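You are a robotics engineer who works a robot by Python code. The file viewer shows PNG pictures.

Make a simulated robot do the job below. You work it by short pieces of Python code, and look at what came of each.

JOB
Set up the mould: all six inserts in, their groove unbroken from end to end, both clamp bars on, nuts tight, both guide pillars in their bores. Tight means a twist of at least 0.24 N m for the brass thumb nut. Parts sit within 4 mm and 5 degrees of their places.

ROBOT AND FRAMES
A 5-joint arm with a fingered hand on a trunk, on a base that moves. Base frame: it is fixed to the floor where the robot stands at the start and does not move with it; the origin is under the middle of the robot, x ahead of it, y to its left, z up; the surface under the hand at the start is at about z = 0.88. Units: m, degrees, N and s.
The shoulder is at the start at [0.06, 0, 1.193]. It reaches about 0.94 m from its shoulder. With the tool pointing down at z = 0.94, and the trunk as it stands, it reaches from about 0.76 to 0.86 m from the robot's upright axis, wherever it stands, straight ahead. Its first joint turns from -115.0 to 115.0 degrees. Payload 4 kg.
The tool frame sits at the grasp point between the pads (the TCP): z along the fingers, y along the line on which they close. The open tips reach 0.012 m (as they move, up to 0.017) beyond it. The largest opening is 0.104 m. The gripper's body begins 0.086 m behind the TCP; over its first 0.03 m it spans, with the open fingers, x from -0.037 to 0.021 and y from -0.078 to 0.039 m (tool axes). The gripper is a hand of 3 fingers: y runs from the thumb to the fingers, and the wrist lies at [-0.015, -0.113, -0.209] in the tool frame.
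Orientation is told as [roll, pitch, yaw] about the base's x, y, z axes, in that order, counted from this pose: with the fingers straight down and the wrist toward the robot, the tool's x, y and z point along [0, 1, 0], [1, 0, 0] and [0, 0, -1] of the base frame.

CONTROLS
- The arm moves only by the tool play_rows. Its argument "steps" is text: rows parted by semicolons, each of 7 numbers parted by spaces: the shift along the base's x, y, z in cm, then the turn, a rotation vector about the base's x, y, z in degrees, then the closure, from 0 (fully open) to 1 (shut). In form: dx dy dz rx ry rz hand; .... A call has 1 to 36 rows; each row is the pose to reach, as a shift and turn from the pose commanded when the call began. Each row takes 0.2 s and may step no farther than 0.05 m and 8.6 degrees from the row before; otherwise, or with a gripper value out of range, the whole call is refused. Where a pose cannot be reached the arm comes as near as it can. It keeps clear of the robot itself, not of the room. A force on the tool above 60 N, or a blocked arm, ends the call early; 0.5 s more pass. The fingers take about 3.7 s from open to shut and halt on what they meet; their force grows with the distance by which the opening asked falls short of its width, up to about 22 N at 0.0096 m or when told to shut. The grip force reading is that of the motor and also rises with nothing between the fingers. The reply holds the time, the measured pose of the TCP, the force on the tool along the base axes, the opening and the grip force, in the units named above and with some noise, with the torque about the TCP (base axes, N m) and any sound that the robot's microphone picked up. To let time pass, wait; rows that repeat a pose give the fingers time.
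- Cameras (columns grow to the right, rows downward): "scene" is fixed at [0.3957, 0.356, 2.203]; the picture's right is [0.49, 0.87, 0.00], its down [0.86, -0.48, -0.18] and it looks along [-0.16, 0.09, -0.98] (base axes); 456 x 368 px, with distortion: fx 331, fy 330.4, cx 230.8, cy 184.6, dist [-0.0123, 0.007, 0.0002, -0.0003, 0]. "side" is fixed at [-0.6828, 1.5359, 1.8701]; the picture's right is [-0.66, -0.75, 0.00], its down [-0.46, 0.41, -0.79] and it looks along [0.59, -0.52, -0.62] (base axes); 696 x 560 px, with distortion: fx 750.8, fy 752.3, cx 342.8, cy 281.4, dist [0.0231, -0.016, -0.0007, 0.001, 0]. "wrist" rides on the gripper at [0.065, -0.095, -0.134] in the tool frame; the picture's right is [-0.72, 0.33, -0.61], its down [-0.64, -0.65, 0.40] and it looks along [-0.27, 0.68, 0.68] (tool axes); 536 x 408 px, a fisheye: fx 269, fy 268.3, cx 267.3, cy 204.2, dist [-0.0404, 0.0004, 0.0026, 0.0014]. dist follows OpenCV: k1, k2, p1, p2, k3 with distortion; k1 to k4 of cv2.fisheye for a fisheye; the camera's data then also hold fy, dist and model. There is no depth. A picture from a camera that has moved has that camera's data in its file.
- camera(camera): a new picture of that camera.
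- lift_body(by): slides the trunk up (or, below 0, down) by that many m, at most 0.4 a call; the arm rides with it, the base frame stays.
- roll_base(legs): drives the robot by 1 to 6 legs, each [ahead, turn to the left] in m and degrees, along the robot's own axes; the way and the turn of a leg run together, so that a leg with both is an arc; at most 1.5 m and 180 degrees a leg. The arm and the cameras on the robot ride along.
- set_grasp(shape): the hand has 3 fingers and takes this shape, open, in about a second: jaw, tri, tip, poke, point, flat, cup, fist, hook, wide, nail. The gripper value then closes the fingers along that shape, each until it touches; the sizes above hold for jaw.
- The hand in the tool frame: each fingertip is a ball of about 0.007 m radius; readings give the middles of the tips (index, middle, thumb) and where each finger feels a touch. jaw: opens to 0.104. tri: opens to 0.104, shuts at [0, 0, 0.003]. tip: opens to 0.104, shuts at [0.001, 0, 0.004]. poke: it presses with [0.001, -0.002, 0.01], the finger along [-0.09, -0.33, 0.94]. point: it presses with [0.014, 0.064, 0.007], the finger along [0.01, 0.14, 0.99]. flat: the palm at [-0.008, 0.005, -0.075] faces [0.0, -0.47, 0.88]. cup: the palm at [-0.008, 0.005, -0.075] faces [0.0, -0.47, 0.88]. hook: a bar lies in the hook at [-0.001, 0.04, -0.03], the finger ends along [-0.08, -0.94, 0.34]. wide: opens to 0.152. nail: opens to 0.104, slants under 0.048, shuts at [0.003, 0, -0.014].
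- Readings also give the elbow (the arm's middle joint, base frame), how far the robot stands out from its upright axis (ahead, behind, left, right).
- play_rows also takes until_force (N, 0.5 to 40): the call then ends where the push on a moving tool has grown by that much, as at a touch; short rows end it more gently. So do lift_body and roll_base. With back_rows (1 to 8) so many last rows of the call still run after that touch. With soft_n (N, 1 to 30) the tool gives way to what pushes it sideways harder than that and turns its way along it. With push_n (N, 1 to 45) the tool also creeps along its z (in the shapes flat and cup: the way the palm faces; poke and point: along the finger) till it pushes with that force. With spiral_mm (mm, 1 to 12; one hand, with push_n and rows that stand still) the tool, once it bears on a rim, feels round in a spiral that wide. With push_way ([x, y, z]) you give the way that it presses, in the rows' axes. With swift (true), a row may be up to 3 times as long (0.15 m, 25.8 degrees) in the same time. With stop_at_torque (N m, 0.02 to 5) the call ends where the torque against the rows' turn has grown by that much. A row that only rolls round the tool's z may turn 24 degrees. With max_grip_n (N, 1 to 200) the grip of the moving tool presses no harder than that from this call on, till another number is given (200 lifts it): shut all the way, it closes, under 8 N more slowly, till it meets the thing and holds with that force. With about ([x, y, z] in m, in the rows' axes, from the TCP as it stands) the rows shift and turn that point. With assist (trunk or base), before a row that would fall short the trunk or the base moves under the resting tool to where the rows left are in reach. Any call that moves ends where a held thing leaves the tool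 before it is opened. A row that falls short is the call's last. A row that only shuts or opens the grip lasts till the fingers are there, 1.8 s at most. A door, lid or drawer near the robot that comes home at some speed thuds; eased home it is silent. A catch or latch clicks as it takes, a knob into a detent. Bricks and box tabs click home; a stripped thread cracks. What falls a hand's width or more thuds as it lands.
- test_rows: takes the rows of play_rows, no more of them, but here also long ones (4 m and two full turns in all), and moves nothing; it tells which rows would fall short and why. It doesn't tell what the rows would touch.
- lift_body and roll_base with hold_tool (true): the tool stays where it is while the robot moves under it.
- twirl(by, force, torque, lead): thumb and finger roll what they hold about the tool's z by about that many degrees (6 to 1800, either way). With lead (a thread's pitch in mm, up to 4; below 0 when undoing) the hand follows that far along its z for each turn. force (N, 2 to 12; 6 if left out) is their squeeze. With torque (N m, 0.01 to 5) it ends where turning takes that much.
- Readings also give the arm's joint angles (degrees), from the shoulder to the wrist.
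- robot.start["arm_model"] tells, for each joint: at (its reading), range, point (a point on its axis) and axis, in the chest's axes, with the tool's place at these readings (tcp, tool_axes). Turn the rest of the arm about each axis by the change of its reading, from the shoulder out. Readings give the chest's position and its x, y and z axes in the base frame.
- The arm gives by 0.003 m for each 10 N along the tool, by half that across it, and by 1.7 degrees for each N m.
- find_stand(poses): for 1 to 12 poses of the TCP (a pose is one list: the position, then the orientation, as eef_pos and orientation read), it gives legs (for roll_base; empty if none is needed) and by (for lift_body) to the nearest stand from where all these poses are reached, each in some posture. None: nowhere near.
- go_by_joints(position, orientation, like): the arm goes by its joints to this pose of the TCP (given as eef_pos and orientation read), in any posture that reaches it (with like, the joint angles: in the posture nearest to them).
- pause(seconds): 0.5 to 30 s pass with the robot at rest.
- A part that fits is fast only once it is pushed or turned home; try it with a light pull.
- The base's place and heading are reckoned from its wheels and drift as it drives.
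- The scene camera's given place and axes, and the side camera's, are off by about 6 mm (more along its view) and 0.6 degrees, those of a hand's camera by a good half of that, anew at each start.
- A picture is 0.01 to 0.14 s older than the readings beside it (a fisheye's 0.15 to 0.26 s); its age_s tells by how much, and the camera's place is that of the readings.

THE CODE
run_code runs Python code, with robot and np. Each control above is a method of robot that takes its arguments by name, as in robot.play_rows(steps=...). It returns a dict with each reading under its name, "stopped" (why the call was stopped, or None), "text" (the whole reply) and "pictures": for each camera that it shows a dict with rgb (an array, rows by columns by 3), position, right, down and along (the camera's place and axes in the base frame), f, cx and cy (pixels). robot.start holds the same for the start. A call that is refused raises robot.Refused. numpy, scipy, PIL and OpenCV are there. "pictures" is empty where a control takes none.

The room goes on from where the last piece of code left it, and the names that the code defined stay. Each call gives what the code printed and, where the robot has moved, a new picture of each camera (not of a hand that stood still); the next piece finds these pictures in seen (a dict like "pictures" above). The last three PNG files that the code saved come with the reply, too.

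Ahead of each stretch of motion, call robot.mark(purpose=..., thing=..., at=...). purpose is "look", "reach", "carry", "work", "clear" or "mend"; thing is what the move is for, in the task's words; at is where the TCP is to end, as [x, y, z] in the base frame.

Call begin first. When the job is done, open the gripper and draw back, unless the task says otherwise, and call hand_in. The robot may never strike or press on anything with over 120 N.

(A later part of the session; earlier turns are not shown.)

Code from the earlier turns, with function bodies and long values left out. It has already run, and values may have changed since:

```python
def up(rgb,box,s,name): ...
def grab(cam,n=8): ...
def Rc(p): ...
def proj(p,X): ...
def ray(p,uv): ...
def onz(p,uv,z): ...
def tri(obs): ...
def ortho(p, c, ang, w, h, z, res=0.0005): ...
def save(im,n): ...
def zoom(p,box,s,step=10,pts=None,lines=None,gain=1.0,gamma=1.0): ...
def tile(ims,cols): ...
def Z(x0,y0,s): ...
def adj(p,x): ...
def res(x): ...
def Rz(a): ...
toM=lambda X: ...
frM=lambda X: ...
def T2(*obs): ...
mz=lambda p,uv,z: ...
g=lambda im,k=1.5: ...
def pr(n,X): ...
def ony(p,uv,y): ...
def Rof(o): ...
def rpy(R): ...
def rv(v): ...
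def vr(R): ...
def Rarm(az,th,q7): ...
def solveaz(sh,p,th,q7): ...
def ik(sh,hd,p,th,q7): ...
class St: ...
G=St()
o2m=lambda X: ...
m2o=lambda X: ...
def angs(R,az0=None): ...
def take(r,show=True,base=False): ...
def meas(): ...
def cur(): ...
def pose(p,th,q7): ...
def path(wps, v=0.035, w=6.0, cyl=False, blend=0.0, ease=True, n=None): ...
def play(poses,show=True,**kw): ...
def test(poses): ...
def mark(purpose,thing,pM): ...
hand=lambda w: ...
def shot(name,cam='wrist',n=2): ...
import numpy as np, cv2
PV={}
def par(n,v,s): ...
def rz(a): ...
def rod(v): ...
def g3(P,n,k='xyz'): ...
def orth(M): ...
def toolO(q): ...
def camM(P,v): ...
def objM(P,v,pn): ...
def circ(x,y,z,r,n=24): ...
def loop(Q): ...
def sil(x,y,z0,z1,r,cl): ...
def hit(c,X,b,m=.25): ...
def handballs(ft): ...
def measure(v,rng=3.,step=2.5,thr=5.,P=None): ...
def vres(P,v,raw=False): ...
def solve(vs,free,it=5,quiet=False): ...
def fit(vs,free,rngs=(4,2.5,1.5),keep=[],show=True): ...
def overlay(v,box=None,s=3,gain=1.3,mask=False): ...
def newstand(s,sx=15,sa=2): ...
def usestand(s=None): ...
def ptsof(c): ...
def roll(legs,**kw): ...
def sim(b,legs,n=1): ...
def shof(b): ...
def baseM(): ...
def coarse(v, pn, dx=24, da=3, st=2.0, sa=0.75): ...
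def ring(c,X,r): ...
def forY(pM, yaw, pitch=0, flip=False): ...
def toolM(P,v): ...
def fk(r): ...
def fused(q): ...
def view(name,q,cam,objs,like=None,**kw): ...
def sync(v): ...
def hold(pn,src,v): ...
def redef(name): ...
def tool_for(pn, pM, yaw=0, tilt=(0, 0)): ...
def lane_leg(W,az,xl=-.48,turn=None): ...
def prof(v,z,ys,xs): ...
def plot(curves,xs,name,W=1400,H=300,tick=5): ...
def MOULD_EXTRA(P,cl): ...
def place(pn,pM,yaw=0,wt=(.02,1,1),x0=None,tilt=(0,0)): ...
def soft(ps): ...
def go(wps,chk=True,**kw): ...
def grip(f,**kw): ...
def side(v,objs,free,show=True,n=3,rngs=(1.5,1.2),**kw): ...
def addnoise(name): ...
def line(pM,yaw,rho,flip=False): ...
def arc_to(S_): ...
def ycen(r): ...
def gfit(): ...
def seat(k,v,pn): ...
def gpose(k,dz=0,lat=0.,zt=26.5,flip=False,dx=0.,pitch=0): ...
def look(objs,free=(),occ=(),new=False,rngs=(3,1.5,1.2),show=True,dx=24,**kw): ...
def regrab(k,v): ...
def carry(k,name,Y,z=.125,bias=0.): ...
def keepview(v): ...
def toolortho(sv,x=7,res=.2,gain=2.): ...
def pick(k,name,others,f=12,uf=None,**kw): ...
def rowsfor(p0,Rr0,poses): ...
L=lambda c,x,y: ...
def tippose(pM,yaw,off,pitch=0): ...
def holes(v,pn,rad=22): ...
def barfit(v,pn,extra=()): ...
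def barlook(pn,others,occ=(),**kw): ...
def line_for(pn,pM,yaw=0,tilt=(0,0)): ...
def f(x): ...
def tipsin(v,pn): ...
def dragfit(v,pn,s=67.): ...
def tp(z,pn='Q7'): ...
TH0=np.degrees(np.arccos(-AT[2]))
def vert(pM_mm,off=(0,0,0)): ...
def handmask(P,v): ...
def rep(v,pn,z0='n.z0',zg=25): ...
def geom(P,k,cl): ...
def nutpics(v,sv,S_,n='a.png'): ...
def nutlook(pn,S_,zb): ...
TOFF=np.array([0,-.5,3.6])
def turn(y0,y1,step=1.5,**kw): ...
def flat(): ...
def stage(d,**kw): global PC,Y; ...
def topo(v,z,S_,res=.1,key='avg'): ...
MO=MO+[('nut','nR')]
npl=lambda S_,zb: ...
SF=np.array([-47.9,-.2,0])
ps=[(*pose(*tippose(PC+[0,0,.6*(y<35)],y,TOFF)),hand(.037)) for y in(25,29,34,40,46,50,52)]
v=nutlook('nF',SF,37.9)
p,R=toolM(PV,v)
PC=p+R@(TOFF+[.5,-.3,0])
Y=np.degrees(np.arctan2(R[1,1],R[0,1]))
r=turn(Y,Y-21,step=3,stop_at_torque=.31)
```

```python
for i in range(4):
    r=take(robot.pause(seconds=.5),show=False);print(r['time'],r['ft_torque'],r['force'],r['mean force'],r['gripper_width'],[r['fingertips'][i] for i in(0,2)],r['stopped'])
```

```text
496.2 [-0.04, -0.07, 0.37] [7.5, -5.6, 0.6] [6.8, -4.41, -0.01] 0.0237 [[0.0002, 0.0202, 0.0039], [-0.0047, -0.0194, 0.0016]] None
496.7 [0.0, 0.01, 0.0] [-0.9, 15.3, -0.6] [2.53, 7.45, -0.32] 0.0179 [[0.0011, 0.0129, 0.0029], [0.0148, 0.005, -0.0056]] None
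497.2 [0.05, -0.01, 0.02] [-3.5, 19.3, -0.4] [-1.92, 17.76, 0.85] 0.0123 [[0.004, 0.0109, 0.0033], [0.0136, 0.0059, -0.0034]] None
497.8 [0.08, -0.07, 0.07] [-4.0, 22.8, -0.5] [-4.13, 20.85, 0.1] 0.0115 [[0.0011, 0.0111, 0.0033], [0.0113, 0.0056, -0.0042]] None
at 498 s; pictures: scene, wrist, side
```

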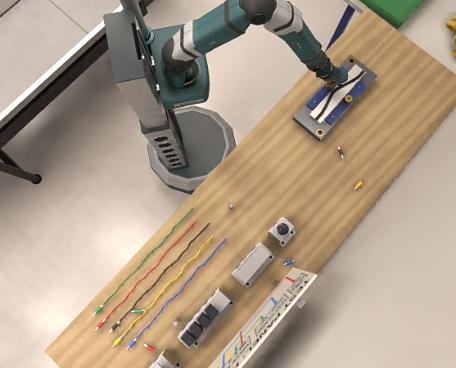

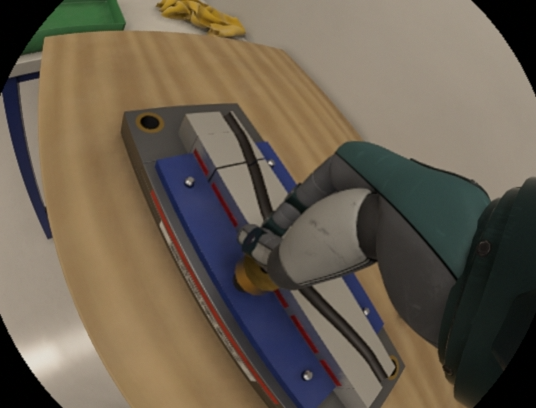

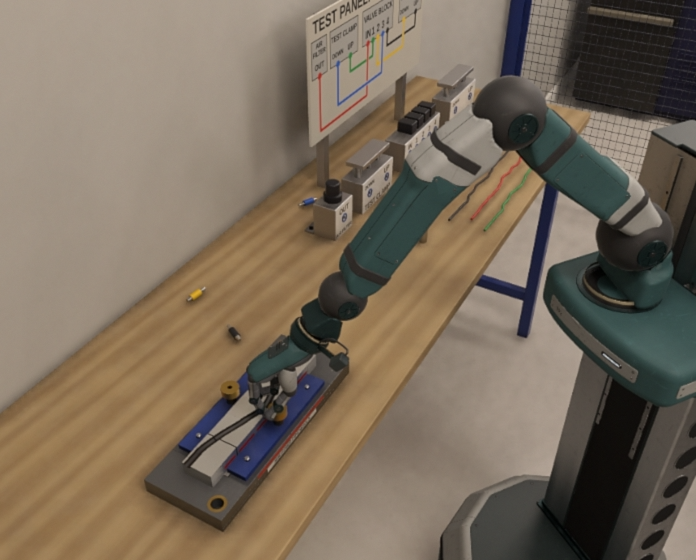

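```python
for r in G.log[-4:]: print(r['text']);print()
print(sorted({k for r in G.log for k in r}))
q=grab('side',3);save(tile([zoom(grab('wrist',2),(190,170,340,320),5,gain=1.5),zoom(q,(230,360,320,440),9,gain=1.5)],2),'a.png')
```

```text
time: 496.2
eef_pos: [0.0213, 1.0605, 0.9515]
orientation: [8.5, 0.1, 51.7]
force: [7.5, -5.6, 0.6]
mean force: [6.8, -4.41, -0.01]
ft_torque: [-0.04, -0.07, 0.37]
gripper_width: 0.0237
grasp_force: 21.3
shape: tip
fingertips: [[0.0002, 0.0202, 0.0039], [-0.0076, -0.0033, -0.0576], [-0.0047, -0.0194, 0.0016]]
touch: [[-0.0002, 0.0161, 0.0044], -, [-0.0041, -0.0151, 0.0022]]
joint angles: [11.8, 39.7, 0.0, 106.6, 0.0, -3.9, 13.7]
elbow: [-0.118, 0.7382, 1.4323]
trunk travel left (down, up): [-0.706, 0.284]
robot x, y, heading: [-0.2476, 0.4646, 74.5]
stands out: [0.69, 0.286, 0.326, 0.326]
chest position: [-0.2471, 0.4654, 1.1929]
chest axes: [[0.2691, 0.9631, 0.0003], [-0.9631, 0.2691, 0.0009], [0.0008, -0.0005, 1.0]]

time: 496.7
eef_pos: [0.0225, 1.0663, 0.9512]
orientation: [8.7, -0.1, 51.5]
force: [-0.9, 15.3, -0.6]
mean force: [2.53, 7.45, -0.32]
ft_torque: [0.0, 0.01, 0.0]
gripper_width: 0.0179
grasp_force: 21.2
shape: tip
fingertips: [[0.0011, 0.0129, 0.0029], [-0.0076, -0.0033, -0.0576], [0.0148, 0.005, -0.0056]]
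touch: [[-0.0003, 0.0103, 0.0028], -, [0.0091, 0.0002, -0.0003]]
joint angles: [11.8, 39.9, 0.0, 106.0, 0.0, -4.0, 14.1]
elbow: [-0.1206, 0.7436, 1.4305]
trunk travel left (down, up): [-0.706, 0.284]
robot x, y, heading: [-0.2475, 0.4649, 74.6]
stands out: [0.693, 0.286, 0.326, 0.326]
chest position: [-0.2484, 0.4672, 1.1914]
chest axes: [[0.2674, 0.9636, -0.0018], [-0.9636, 0.2674, 0.0001], [0.0006, 0.0018, 1.0]]

time: 497.2
eef_pos: [0.0207, 1.0661, 0.9524]
orientation: [8.6, -0.4, 51.5]
force: [-3.5, 19.3, -0.4]
mean force: [-1.92, 17.76, 0.85]
ft_torque: [0.05, -0.01, 0.02]
gripper_width: 0.0123
grasp_force: 21.3
shape: tip
fingertips: [[0.004, 0.0109, 0.0033], [-0.0076, -0.0033, -0.0576], [0.0136, 0.0059, -0.0034]]
touch: [[0.0019, 0.0084, 0.0028], -, [0.0079, -0.0003, -0.0002]]
joint angles: [11.8, 39.9, 0.0, 105.9, 0.0, -4.0, 14.2]
elbow: [-0.1234, 0.7426, 1.4305]
trunk travel left (down, up): [-0.706, 0.284]
robot x, y, heading: [-0.2476, 0.4648, 74.6]
stands out: [0.692, 0.286, 0.326, 0.326]
chest position: [-0.2484, 0.468, 1.1929]
chest axes: [[0.2678, 0.9635, -0.0019], [-0.9635, 0.2678, -0.0011], [-0.0005, 0.0022, 1.0]]

time: 497.8
eef_pos: [0.0194, 1.0689, 0.9509]
orientation: [8.6, -0.4, 51.5]
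force: [-4.0, 22.8, -0.5]
mean force: [-4.13, 20.85, 0.1]
ft_torque: [0.08, -0.07, 0.07]
gripper_width: 0.0115
grasp_force: 20.9
shape: tip
fingertips: [[0.0011, 0.0111, 0.0033], [-0.0076, -0.0033, -0.0576], [0.0113, 0.0056, -0.0042]]
touch: [[-0.0004, 0.0072, 0.0025], -, [0.0059, 0.0008, 0.0005]]
joint angles: [11.7, 40.0, 0.0, 105.8, 0.0, -4.1, 14.2]
elbow: [-0.1234, 0.7426, 1.4305]
trunk travel left (down, up): [-0.706, 0.284]
robot x, y, heading: [-0.2476, 0.4647, 74.5]
stands out: [0.692, 0.286, 0.326, 0.326]
chest position: [-0.2484, 0.4683, 1.1929]
chest axes: [[0.2682, 0.9634, -0.0022], [-0.9634, 0.2682, -0.0011], [-0.0005, 0.0025, 1.0]]

['chest axes', 'chest position', 'cut short', 'eef_pos', 'elbow', 'fingers rolled', 'fingertips', 'force', 'ft_torque', 'grasp_force', 'gripper_width', 'joint angles', "joints allow a turn about the tool's z of", 'mean force', 'orientation', 'robot x, y, heading', 'shape', 'stands out', 'stopped', 'stopped in row 10', 'stopped in row 11', 'stopped in row 12', 'stopped in row 13', 'stopped in row 14', 'stopped in row 6', 'stopped in row 7', 'strokes', 'text', 'time', 'touch', 'trunk travel left (down, up)']
at 498 s; pictures: a.png
```

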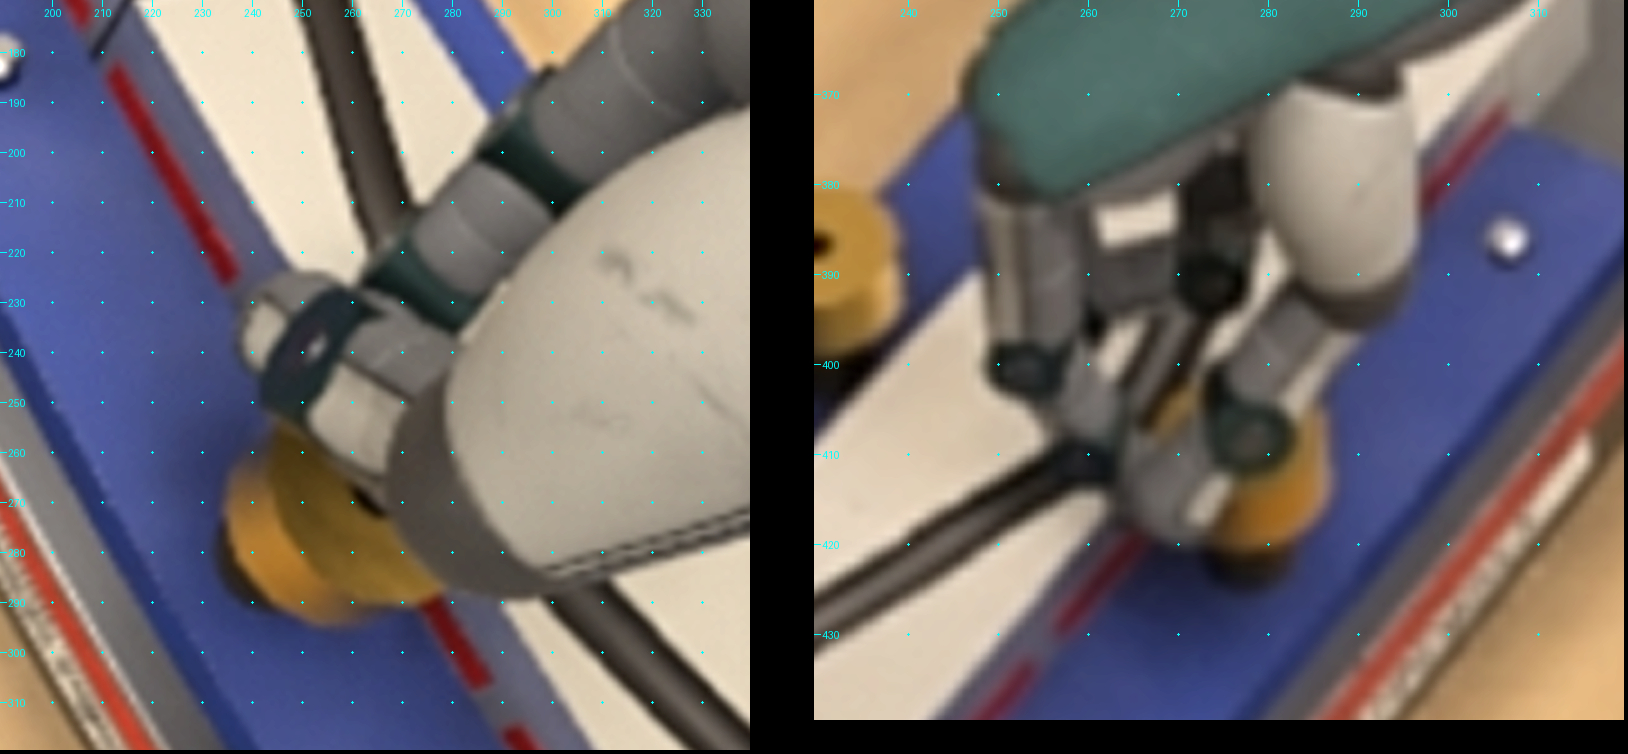

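```python
mark('mend','second brass thumb nut',[-.048,0,.1])
G.cmd=pose(*tippose(PC,31.7,TOFF));p0,R_=G.cmd
ps=[(p0+[0,0,z],R_,hand(w)) for z,w in((.001,.016),(.003,.021),(.006,.026),(.010,.031),(.015,.036))]
g1=tippose([-47.7,-.15,95],50,TOFF);c_=G.cmd;G.cmd=ps[-1][:2];G.h=ps[-1][2];ps+=path([(*g1,hand(.05))],v=.01,w=5);G.cmd=c_
if test(ps): play(soft(ps))
G.lost=True;v=nutlook('nF',SF,37.9);tipsin(v,'nF');print(G.r['text'])
```

```text
12 rows: every row is in reach
t 500.8 stop None | M [-51.    5.   98.9] rpyM [-4.1  0.2 49.8] F [-0.3  0.2  0.1] T [ 0.01 -0.    0.01] w 0.0489 gf 0.1 q [10.4, 36.2, 0.0, 105.0, 0.0, 1.7, -7.0]
    {"joints allow a turn about the tool's z of": [0.0, 0.0]}
    meas-cmd mm [-4.7  3.2  0.3] deg [ 0.04  0.7  -0.25]
w114 tool M [-50.8   3.6  98.6] [-4.29  0.04 49.8 ]
  bottom [-47.62  -0.08  38.11] axis lean deg [-0.67  0.28] grip centre in tool [-1.95 -0.89 33.8 ] axis in tool [-3.6  -0.25]
tool [-50.76   3.64  98.58] [-4.3   0.04 49.8 ] tips in nF [[18.1, 27.4, 54.6], [-0.3, -3.4, 105.9], [-24.0, -22.1, 54.6]]
time: 500.8
eef_pos: [0.0182, 1.0633, 0.9801]
orientation: [-4.1, 0.2, 69.6]
force: [-0.4, 0.1, 0.1]
ft_torque: [0.01, 0.0, 0.01]
gripper_width: 0.0489
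grasp_force: 0.1
shape: tip
fingertips: [[0.0, 0.0316, 0.0039], [-0.009, -0.004, -0.0468], [0.0003, -0.0334, 0.0041]]
joint angles: [10.4, 36.2, 0.0, 105.0, 0.0, 1.7, -7.0]
elbow: [-0.1285, 0.7306, 1.4444]
joints allow a turn about the tool's z of: [0.0, 0.0]
trunk travel left (down, up): [-0.706, 0.284]
robot x, y, heading: [-0.2476, 0.4647, 74.5]
stands out: [0.701, 0.286, 0.326, 0.326]
chest position: [-0.2491, 0.4659, 1.1923]
chest axes: [[0.2687, 0.9632, -0.0001], [-0.9632, 0.2687, 0.0], [0.0, 0.0001, 1.0]]
at 501 s; pictures: scene, wrist, side, a.png
```

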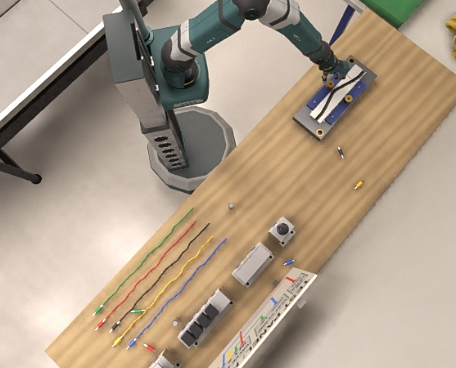

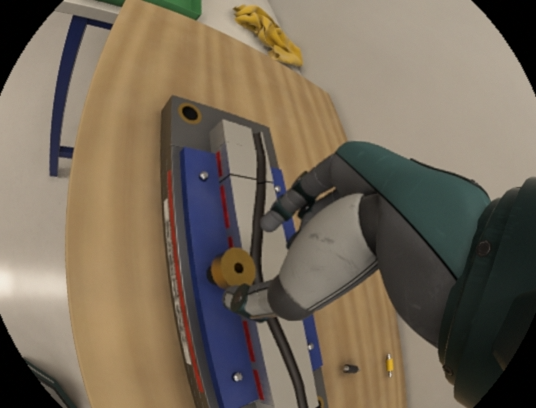

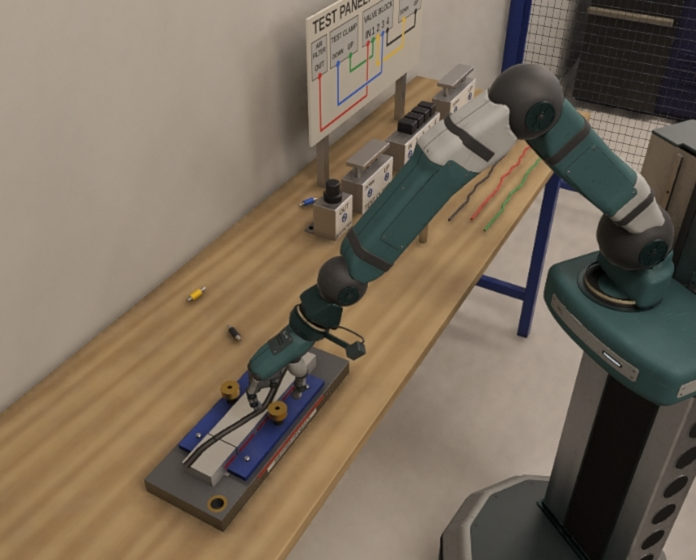

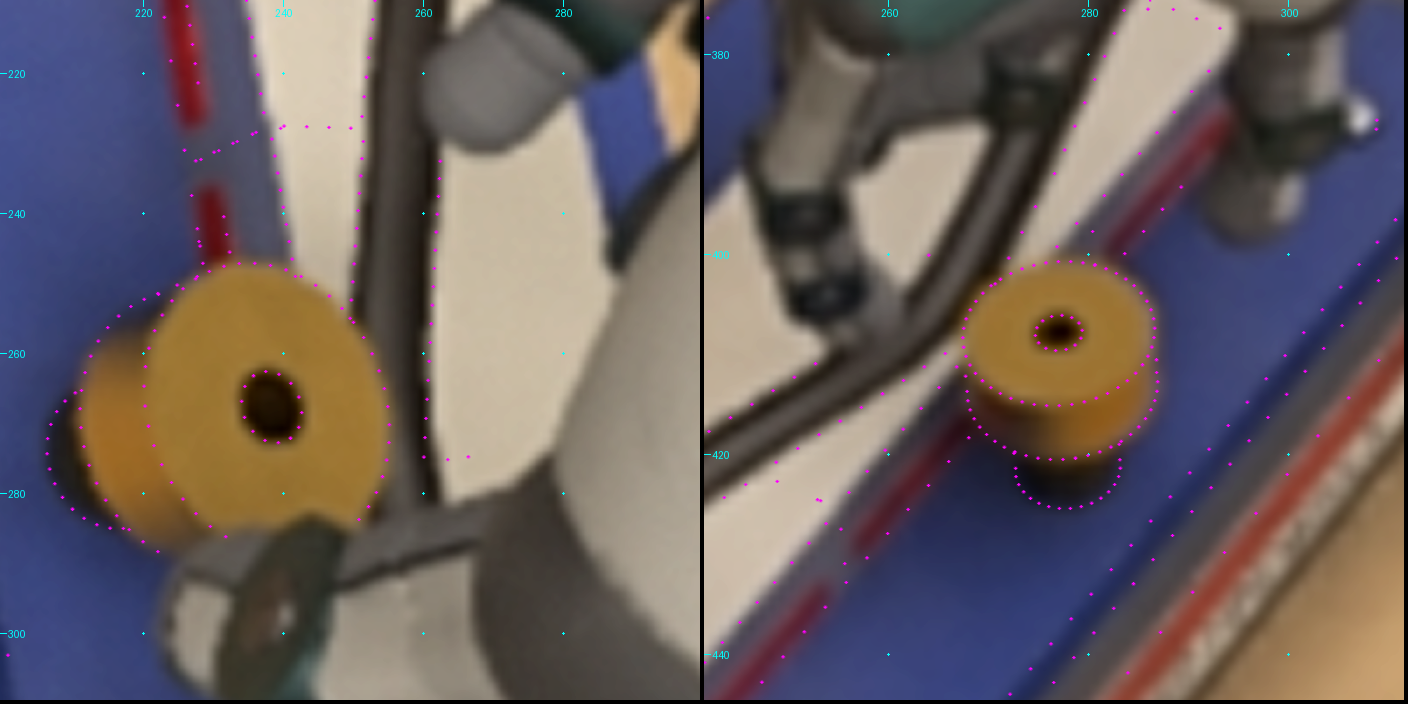

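```python
take(robot.set_grasp(shape='tri'));G.h=0.
mark('mend','second brass thumb nut',[-.048,0,.069])
J3=np.array([-1.5,0,3.6]);Y=49
go([(*tippose([-47.7,-.15,78],Y,J3),hand(.05)),(*tippose([-47.7,-.15,66],Y,J3),hand(.038))],v=.004,w=2,blend=.002)
v=nutlook('nF',SF,37.9);tipsin(v,'nF');print(G.r['fingertips'])
```

```text
t 501.7 stop None | M [-51.5   4.8  98.8] rpyM [-4.1  0.2 49.8] F [ 0.6 -0.2  0.3] T [ 0.01 -0.   -0.03] w 0.0976 gf 0.0 q [10.4, 36.2, 0.0, 105.1, 0.0, 1.6, -7.0]
t 505.7 stop None | M [-49.7   0.7  70.4] rpyM [-3.9  0.1 48.9] F [0.7 0.5 0.2] T [-0.02 -0.02  0.  ] w 0.0383 gf 0.0 q [10.9, 39.7, 0.0, 105.0, 0.0, -1.8, -6.5]
    {"joints allow a turn about the tool's z of": [0.0, 0.0]}
    meas-cmd mm [-0.5 -0.5  0.9] deg [-0.07  0.1  -0.15]
w115 tool M [-47.7   0.6  70.4] [-4.01 -0.04 48.99]
  bottom [-47.56  -0.08  38.07] axis lean deg [-0.67  0.29] grip centre in tool [ 0.16 -0.64  5.41] axis in tool [-3.32 -0.19]
tool [-47.62   0.68  70.38] [-4.01 -0.03 48.98] tips in nF [[10.9, 25.7, 25.6], [24.6, 14.6, 26.7], [-16.7, -19.1, 27.7]]
[[0.0087, 0.0259, 0.0042], [-0.0089, 0.0265, 0.0041], [0.0001, -0.026, 0.0028]]
at 506 s; pictures: scene, wrist, side, a.png
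```

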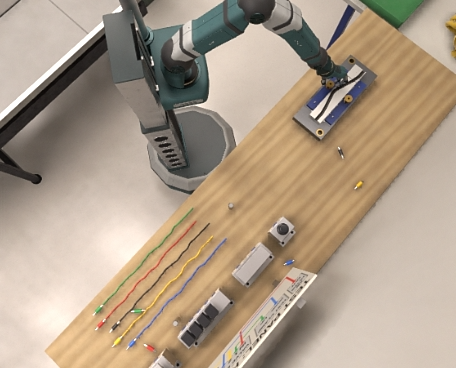

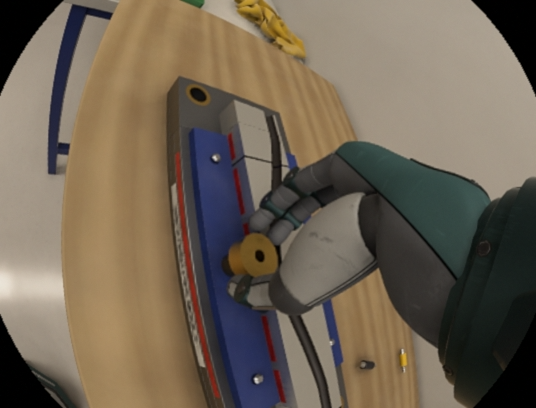

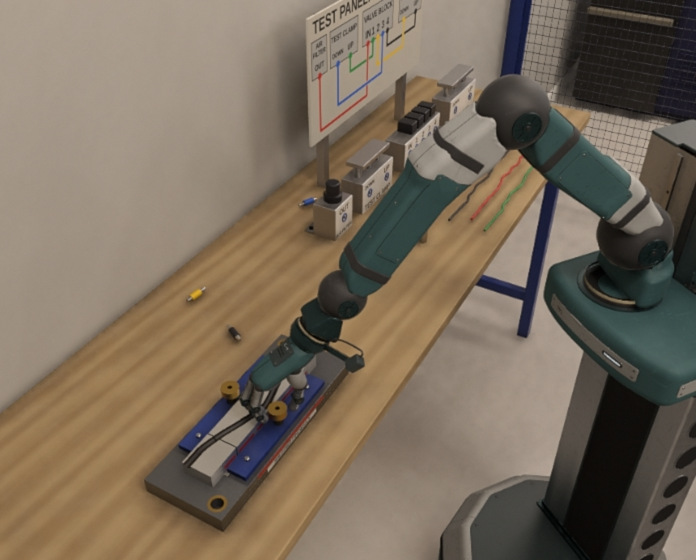

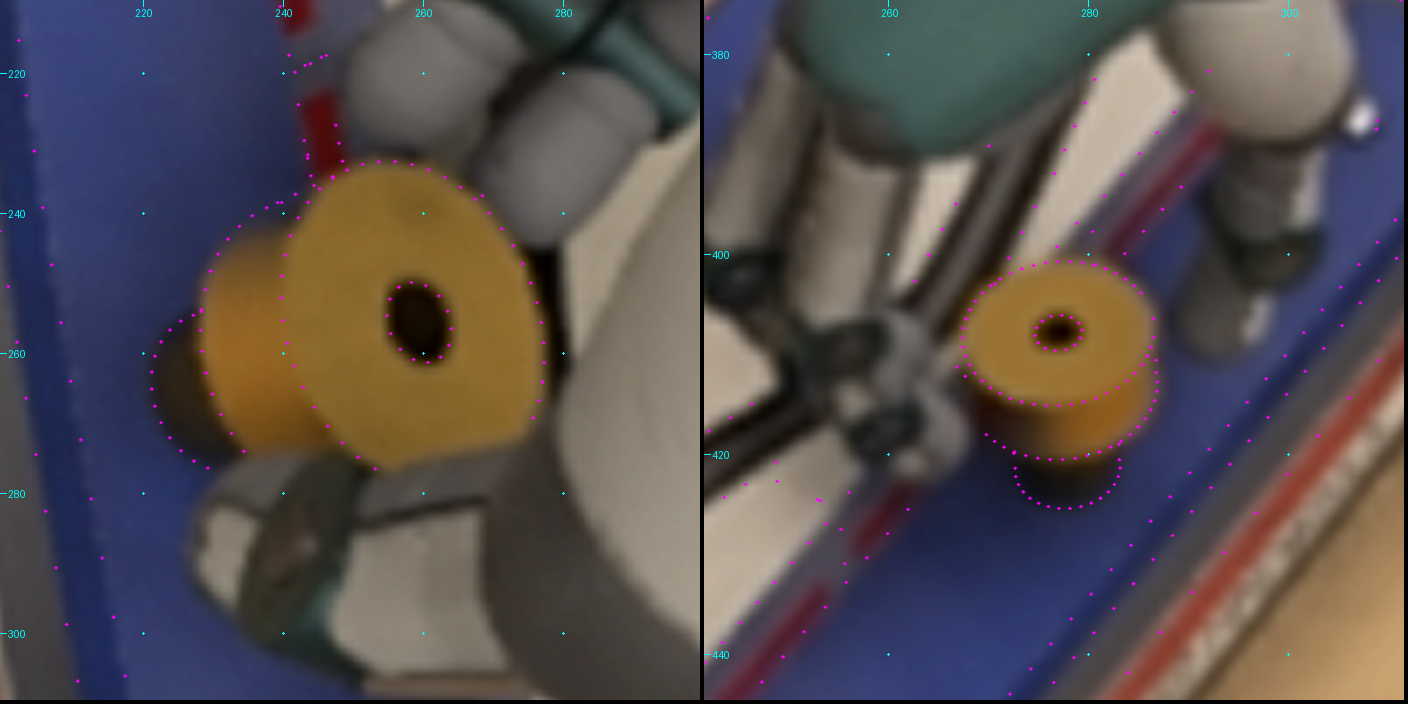

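```python
J3=np.array([0,-.8,3.6]);PC=np.array([-47.75,-.05,64.9]);PIT=4.
def turn3(d,step=2.,**kw):
    global Y
    ps=[(*pose(*tippose(PC,y,J3,PIT)),G.h) for y in np.linspace(Y,Y-d,int(np.ceil(abs(d)/step))+1)[1:]]
    r=play(ps,**kw);Y-=d;print('   ',G.r['fingertips']);return r
pz=pose(*tippose(PC,Y,J3,PIT))
play([(*pz,hand(.035)),(*pz,1.)],max_grip_n=14);print(G.r['fingertips'])
for i in range(3):
    T0=G.r['ft_torque'][2]
    if T0>.30: break
    r=turn3(6 if i==0 else 4,stop_at_torque=max(.06,round(.8*(.42-T0),2)))
    if r['stopped']: break
```

```text
t 507.1 stop None | M [-49.2  -2.   68.2] rpyM [-4.4 -4.  49. ] F [-0.4 -1.6  0.2] T [0.01 0.03 0.03] w 0.026 gf 13.7 q [10.9, 39.4, 0.0, 108.4, 0.0, -9.0, -6.7]
    {'touch': [[0.0063, 0.0154, 0.0038], [-0.0065, 0.0152, 0.0033], [-0.0002, -0.0149, 0.0024]], "joints allow a turn about the tool's z of": [0.0, 0.0]}
    meas-cmd mm [-0.7 -2.9 -0.3] deg [ 0.01  0.02 -0.05]
[[0.0092, 0.0191, 0.0038], [-0.0084, 0.0204, 0.0029], [-0.0003, -0.0205, 0.0026]]
t 508.1 stop None | M [-49.1  -0.8  68.5] rpyM [ 0.3 -3.7 42.9] F [-0.4 -2.2  0.5] T [0.   0.03 0.13] w 0.0253 gf 13.4 q [11.3, 39.5, 0.0, 108.1, 0.0, -8.2, 0.5]
    {'touch': [[0.0066, 0.0152, 0.004], [-0.0064, 0.0145, 0.0034], [-0.0001, -0.0152, 0.0028]], "joints allow a turn about the tool's z of": [0.0, 0.0]}
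    meas-cmd mm [-1.3 -1.6 -0. ] deg [-0.2   0.27 -0.14]
    [[0.0091, 0.0175, 0.004], [-0.0076, 0.0204, 0.0022], [-0.0018, -0.0199, 0.0031]]
t 508.9 stop None | M [-49.4  -0.4  68.3] rpyM [ 3.2 -3.8 39.2] F [-1.3 -3.4  0.3] T [-0.06 -0.01  0.15] w 0.0248 gf 14.1 q [11.5, 39.6, 0.0, 108.5, 0.0, -9.0, 4.9]
    {'touch': [[0.0057, 0.0148, 0.0032], [-0.0079, 0.0149, 0.003], [-0.0016, -0.015, 0.0031]], "joints allow a turn about the tool's z of": [0.0, 0.0]}
    meas-cmd mm [-1.9 -1.3 -0.2] deg [-0.17  0.1   0.15]
    [[0.0091, 0.0175, 0.004], [-0.0076, 0.0204, 0.0022], [-0.0031, -0.0194, 0.0034]]
t 509.7 stop None | M [-49.7  -0.   69.4] rpyM [ 6.1 -4.1 35.4] F [-1.5  0.   1.5] T [-0.03 -0.03  0.18] w 0.0238 gf 14.3 q [11.7, 39.4, 0.0, 109.2, 0.0, -10.2, 9.4]
    {'touch': [[0.0065, 0.0151, 0.0032], [-0.0078, 0.0158, 0.0031], [0.0018, -0.0148, 0.0029]], "joints allow a turn about the tool's z of": [0.0, 0.0]}
    meas-cmd mm [-2.5 -0.8  0.9] deg [-0.03 -0.22  0.34]
    [[0.0091, 0.0175, 0.004], [-0.009, 0.0204, 0.0039], [0.0031, -0.0188, 0.0032]]
at 510 s; pictures: scene, wrist, side
```

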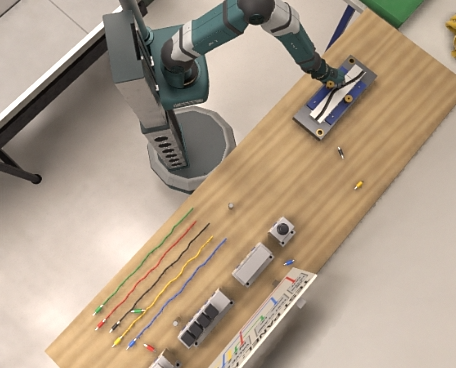

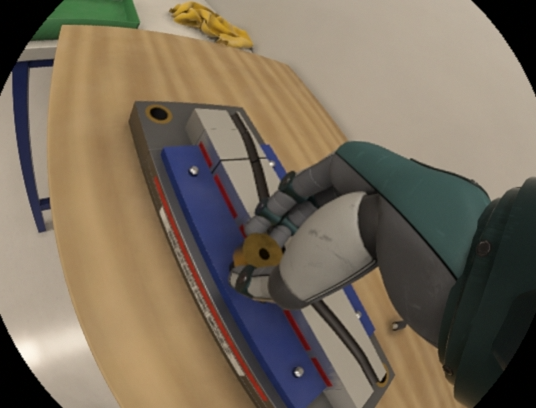

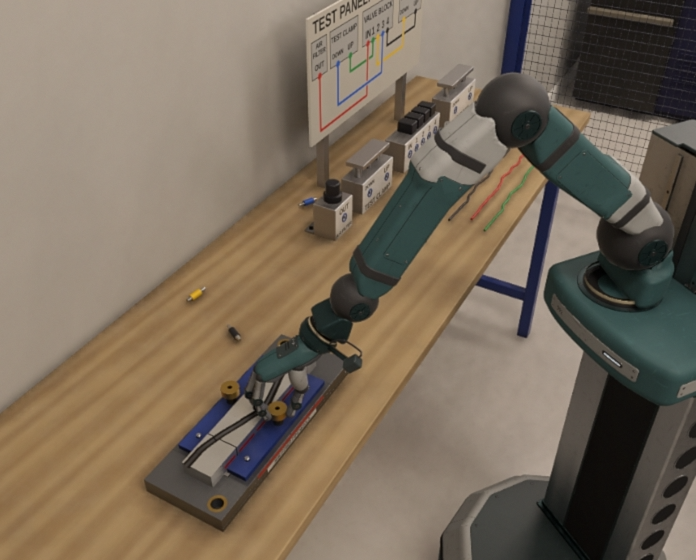

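```python
c_keep=G.cmd;G.lost=True;v=nutlook('nF',SF,37.9);tipsin(v,'nF');print(np.round(o2m(c_keep[0])*1000,1))
```

```text
w116 tool M [-49.4   0.7  68. ] [ 5.92 -3.98 35.74]
  bottom [-47.6   -0.24  37.87] axis lean deg [-0.51  0.24] grip centre in tool [-1.95  0.58  3.08] axis in tool [6.38 3.7 ]
tool [-49.44   0.72  67.99] [ 5.92 -3.97 35.74] tips in nF [[7.2, 18.8, 26.4], [20.2, 6.0, 24.7], [-18.7, -7.2, 24.2]]
[-47.1  -0.1  68.5]
at 510 s; pictures: a.png
```

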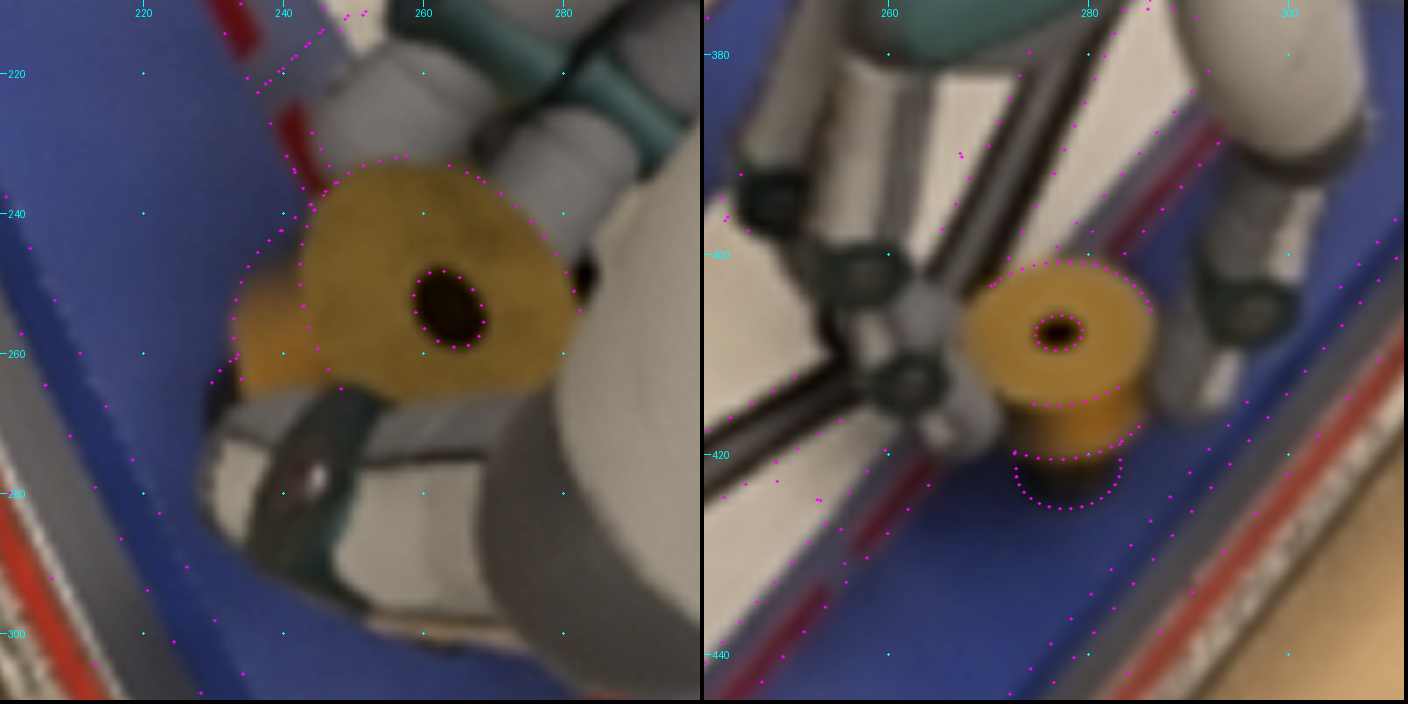

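```python
p,R=toolM(PV,v);P0=p+R@J3;Y=35.7;PC=np.array([-47.75,-.05,65.2])+rz(Y)@[-.8,-1.2,0]
ps=[(*pose(*tippose(P0+(PC-P0)*s_,Y-8*s_,J3,PIT)),1.) for s_ in(.2,.4,.6,.8,1.)];Y-=8
r=play(ps,max_grip_n=19,stop_at_torque=.18);print(G.r['fingertips'],flat())
```

```text
t 511.1 stop None | M [-48.1   0.2  67. ] rpyM [12.2 -3.9 27.7] F [-5.6  5.6 -0.1] T [-0.07  0.    0.28] w 0.0232 gf 19.0 q [12.3, 39.5, 0.0, 110.4, 0.0, -12.4, 18.3]
    {'touch': [[0.0082, 0.0132, 0.0025], [-0.0073, 0.0146, 0.0033], [0.0008, -0.0147, 0.0024]], "joints allow a turn about the tool's z of": [0.0, 0.0]}
    meas-cmd mm [-1.9  1.5 -1.8] deg [ 0.01  0.15 -0.04]
[[0.0087, 0.0167, 0.004], [-0.0081, 0.0202, 0.003], [0.0003, -0.0188, 0.0024]] (np.float64(7.607434616354533), np.float64(4.5))
at 511 s; pictures: scene, wrist, side
```

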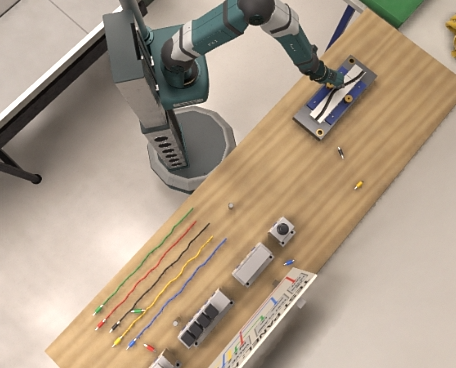

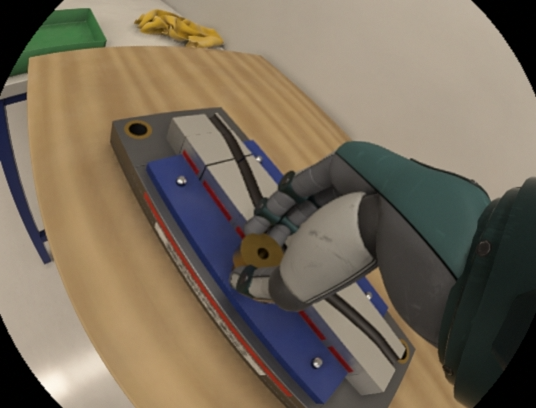

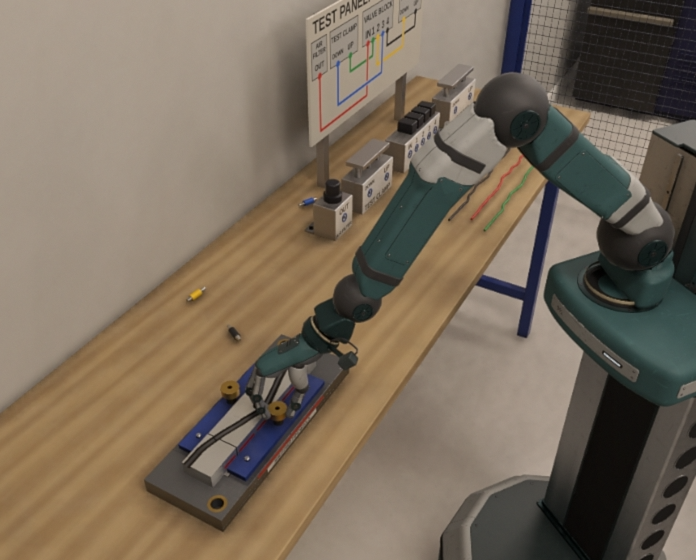

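```python
P0=PC.copy();PC=PC+rz(Y)@[-1.2,-.8,.5]
ps=[(*pose(*tippose(P0+(PC-P0)*s_,Y-4.5*s_,J3,PIT)),1.) for s_ in(.33,.67,1.)];Y-=4.5
r=play(ps,stop_at_torque=.12);print(G.r['fingertips'],flat());print(r['text'])
```

```text
t 512.0 stop None | M [-49.5  -0.8  68.1] rpyM [16.4 -3.9 22.9] F [-5.7  8.3  0.8] T [-0.07  0.01  0.24] w 0.0222 gf 19.6 q [12.7, 39.5, 0.0, 111.6, 0.0, -14.8, 24.1]
    {'touch': [[0.0086, 0.0132, 0.0033], [-0.0074, 0.016, 0.0034], [0.0002, -0.0154, 0.0029]], "joints allow a turn about the tool's z of": [0.0, 0.0]}
    meas-cmd mm [-2.7  1.8 -1.1] deg [ 0.3   0.41 -0.32]
[[0.0087, 0.0167, 0.004], [-0.0081, 0.0202, 0.003], [0.0013, -0.0206, 0.0024]] (np.float64(9.909072158978217), np.float64(5.0))
time: 512.0
eef_pos: [0.0216, 1.0583, 0.9493]
orientation: [16.4, -3.9, 42.7]
force: [-8.2, 5.9, 0.8]
ft_torque: [-0.07, -0.01, 0.24]
gripper_width: 0.0222
grasp_force: 19.6
shape: tri
fingertips: [[0.0087, 0.0167, 0.004], [-0.0081, 0.0202, 0.003], [0.0013, -0.0206, 0.0024]]
touch: [[0.0086, 0.0132, 0.0033], [-0.0074, 0.016, 0.0034], [0.0002, -0.0154, 0.0029]]
joint angles: [12.7, 39.5, 0.0, 111.6, 0.0, -14.8, 24.1]
elbow: [-0.1182, 0.7384, 1.4326]
joints allow a turn about the tool's z of: [0.0, 0.0]
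trunk travel left (down, up): [-0.706, 0.284]
robot x, y, heading: [-0.2476, 0.4647, 74.5]
stands out: [0.689, 0.286, 0.326, 0.326]
chest position: [-0.2498, 0.4657, 1.193]
chest axes: [[0.2686, 0.9633, -0.0005], [-0.9633, 0.2686, -0.0011], [-0.0009, 0.0008, 1.0]]
at 512 s; pictures: scene, wrist, side
```

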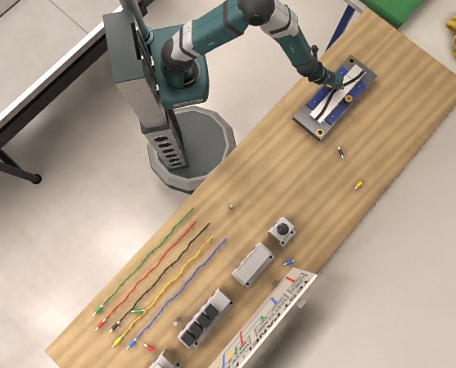

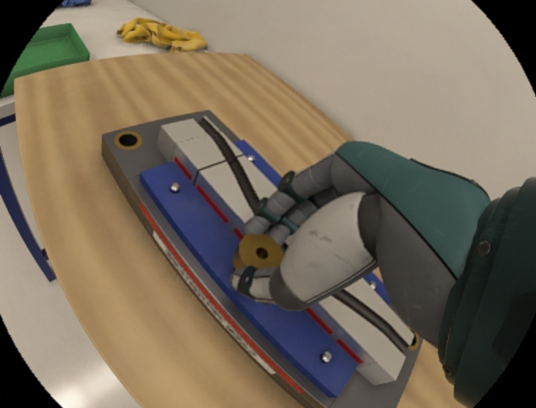

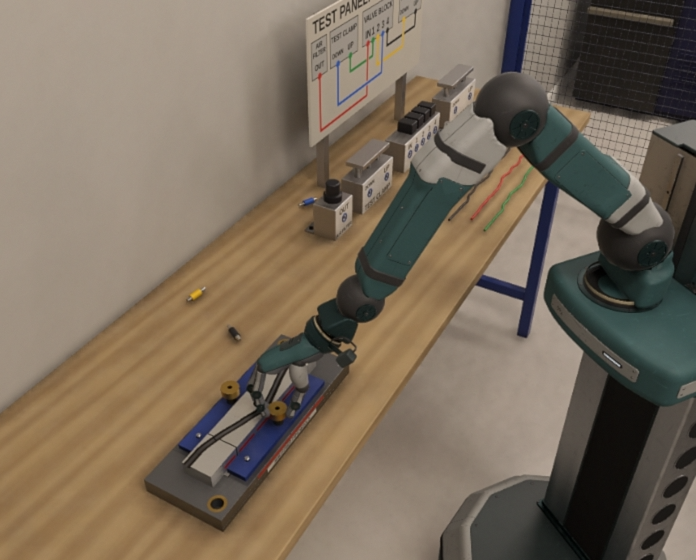

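```python
P0=PC.copy();PC=PC+rz(Y)@[-3.,-.8,.5]
ps=[(*pose(*tippose(P0+(PC-P0)*min(1,s_*1.6),Y-4.5*s_,J3,PIT)),1.) for s_ in(.33,.67,1.)];Y-=4.5
r=play(ps,stop_at_torque=.14,max_grip_n=21);print(G.r['fingertips'],flat());print(r['text'])
```

```text
t 513.0 stop None | M [-49.7  -3.   69.3] rpyM [20.5 -4.  18.5] F [-2.6 11.8 -2.8] T [-0.02 -0.08  0.27] w 0.0216 gf 21.0 q [13.0, 39.2, 0.0, 113.6, 0.0, -18.1, 29.5]
    {'touch': [[0.0075, 0.0167, 0.0024], [-0.0068, 0.0169, 0.0046], [0.0006, -0.0142, 0.0023]], "joints allow a turn about the tool's z of": [0.0, 0.0]}
    meas-cmd mm [-0.7  2.6 -0.3] deg [ 0.35  0.28 -0.22]
[[0.0091, 0.0189, 0.0036], [-0.0074, 0.0204, 0.0042], [0.0017, -0.0174, 0.0028]] (np.float64(11.965535523149825), np.float64(5.3999999999999995))
time: 513.0
eef_pos: [0.0221, 1.0562, 0.9505]
orientation: [20.5, -4.0, 38.3]
force: [-6.4, 10.2, -2.8]
ft_torque: [0.01, -0.08, 0.27]
gripper_width: 0.0216
grasp_force: 21.0
shape: tri
fingertips: [[0.0091, 0.0189, 0.0036], [-0.0074, 0.0204, 0.0042], [0.0017, -0.0174, 0.0028]]
touch: [[0.0075, 0.0167, 0.0024], [-0.0068, 0.0169, 0.0046], [0.0006, -0.0142, 0.0023]]
joint angles: [13.0, 39.2, 0.0, 113.6, 0.0, -18.1, 29.5]
elbow: [-0.1162, 0.735, 1.4331]
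joints allow a turn about the tool's z of: [0.0, 0.0]
trunk travel left (down, up): [-0.706, 0.284]
robot x, y, heading: [-0.2476, 0.4647, 74.5]
stands out: [0.683, 0.286, 0.326, 0.326]
chest position: [-0.2488, 0.4684, 1.1924]
chest axes: [[0.2686, 0.9632, -0.0012], [-0.9632, 0.2686, -0.0009], [-0.0006, 0.0014, 1.0]]
at 513 s; pictures: scene, wrist, side
```

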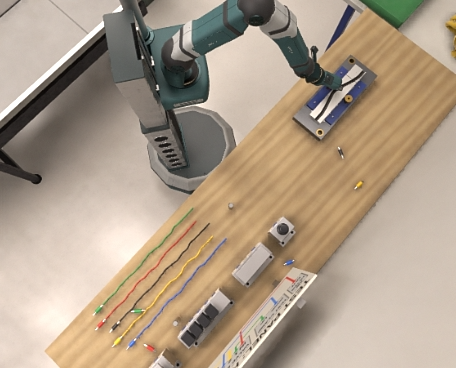

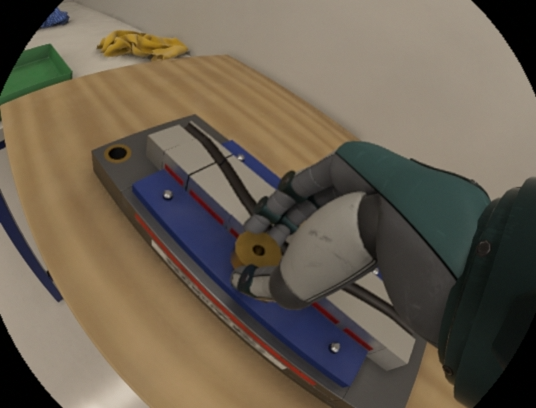

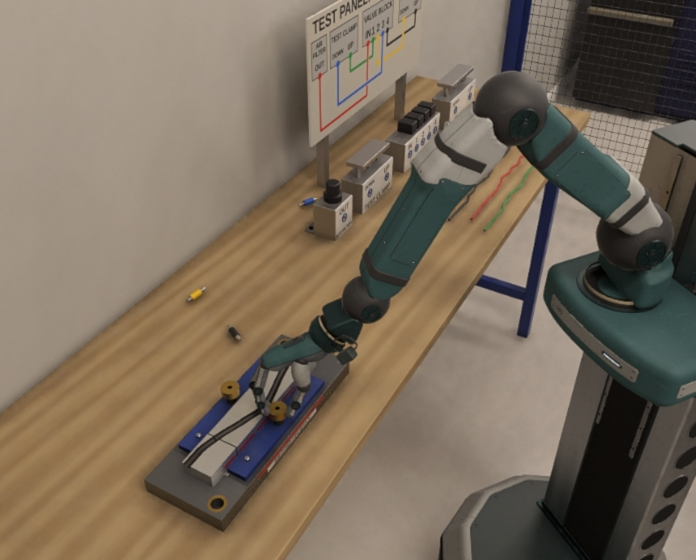

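```python
mark('clear','second brass thumb nut',[-.048,0,.12])
play([(*G.cmd,hand(.047))])
for c_,e_ in zip('xyzuv',(-47.65,-.15,39.9,0,0)): PV['nF.'+c_]=e_
MO=MO+[('nut','nF')]
POFF=(0,1.2,3.6)
mark('reach','guide pillar',g3(PV,'pil1')/1000+[0,0,.066])
p0,t0,q0=cur()
go([(p0+[0,0,.052],TH0,q0*.55,hand(.047)),(*vert(g3(PV,'pil1')+[0,0,122],POFF),hand(.036)),(*vert(g3(PV,'pil1')+[0,0,94],POFF),hand(.036))],v=.04,w=5,blend=.03)
OB=[('pillar','pil1'),('pillar','pil2')]
v=look(OB,[],new=True,dx=10,rngs=(3,1.5,1.2));tipsin(v,'pil1');save(overlay(v,s=2.4),'a.png')
```

```text
t 515.1 stop None | M [-48.6  -2.1  69.6] rpyM [20.4 -4.1 18.7] F [ 0.7 -0.1  0.6] T [ 0.01 -0.    0.  ] w 0.0462 gf 0.1 q [12.9, 39.4, 0.0, 113.4, 0.0, -18.1, 29.3]
    {'mean force': [0.13, -0.07, -0.18], "joints allow a turn about the tool's z of": [0.0, 0.0]}
    meas-cmd mm [-0.   3.8 -0. ] deg [ 0.34  0.14 -0.02]
t 520.0 stop None | M [ -13.8 -652.8   97.5] rpyM [  0.4  -0.2 -29.6] F [ 0.  -0.2  0. ] T [-0.   -0.04 -0.01] w 0.0375 gf 0.1 q [83.6, 27.4, 0.0, 122.6, 0.0, -7.2, 0.7]
    {"joints allow a turn about the tool's z of": [0.0, 0.0]}
    meas-cmd mm [ 2.4 -1.8 -0.1] deg [ 0.36 -0.26 -0.88]
coarse sw117 [ 0.49 -2.    0.    3.  ]
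sw117.x=-16.95(0.95) sw117.y=-650.10(1.04) sw117.a=-19.85(2.00) sw117.z=-0.01(0.30) v_w117.x=-0.01(0.90) v_w117.y=0.00(0.90) v_w117.z=-0.10(0.78) v_w117.u=-0.01(0.13) v_w117.v=0.02(0.12) v_w117.w=0.00(0.13)
   w117 38 med 0.09;
w117 tool M [ -15.2 -652.9   97.9] [  0.4   -0.21 -29.57]
tool [ -15.25 -652.88   97.91] [  0.4   -0.21 -29.57] tips in pil1 [[24.7, -7.8, 93.6], [17.0, -22.0, 94.0], [-23.9, 11.3, 94.6]]
at 520 s; pictures: scene, wrist, side, a.png
```

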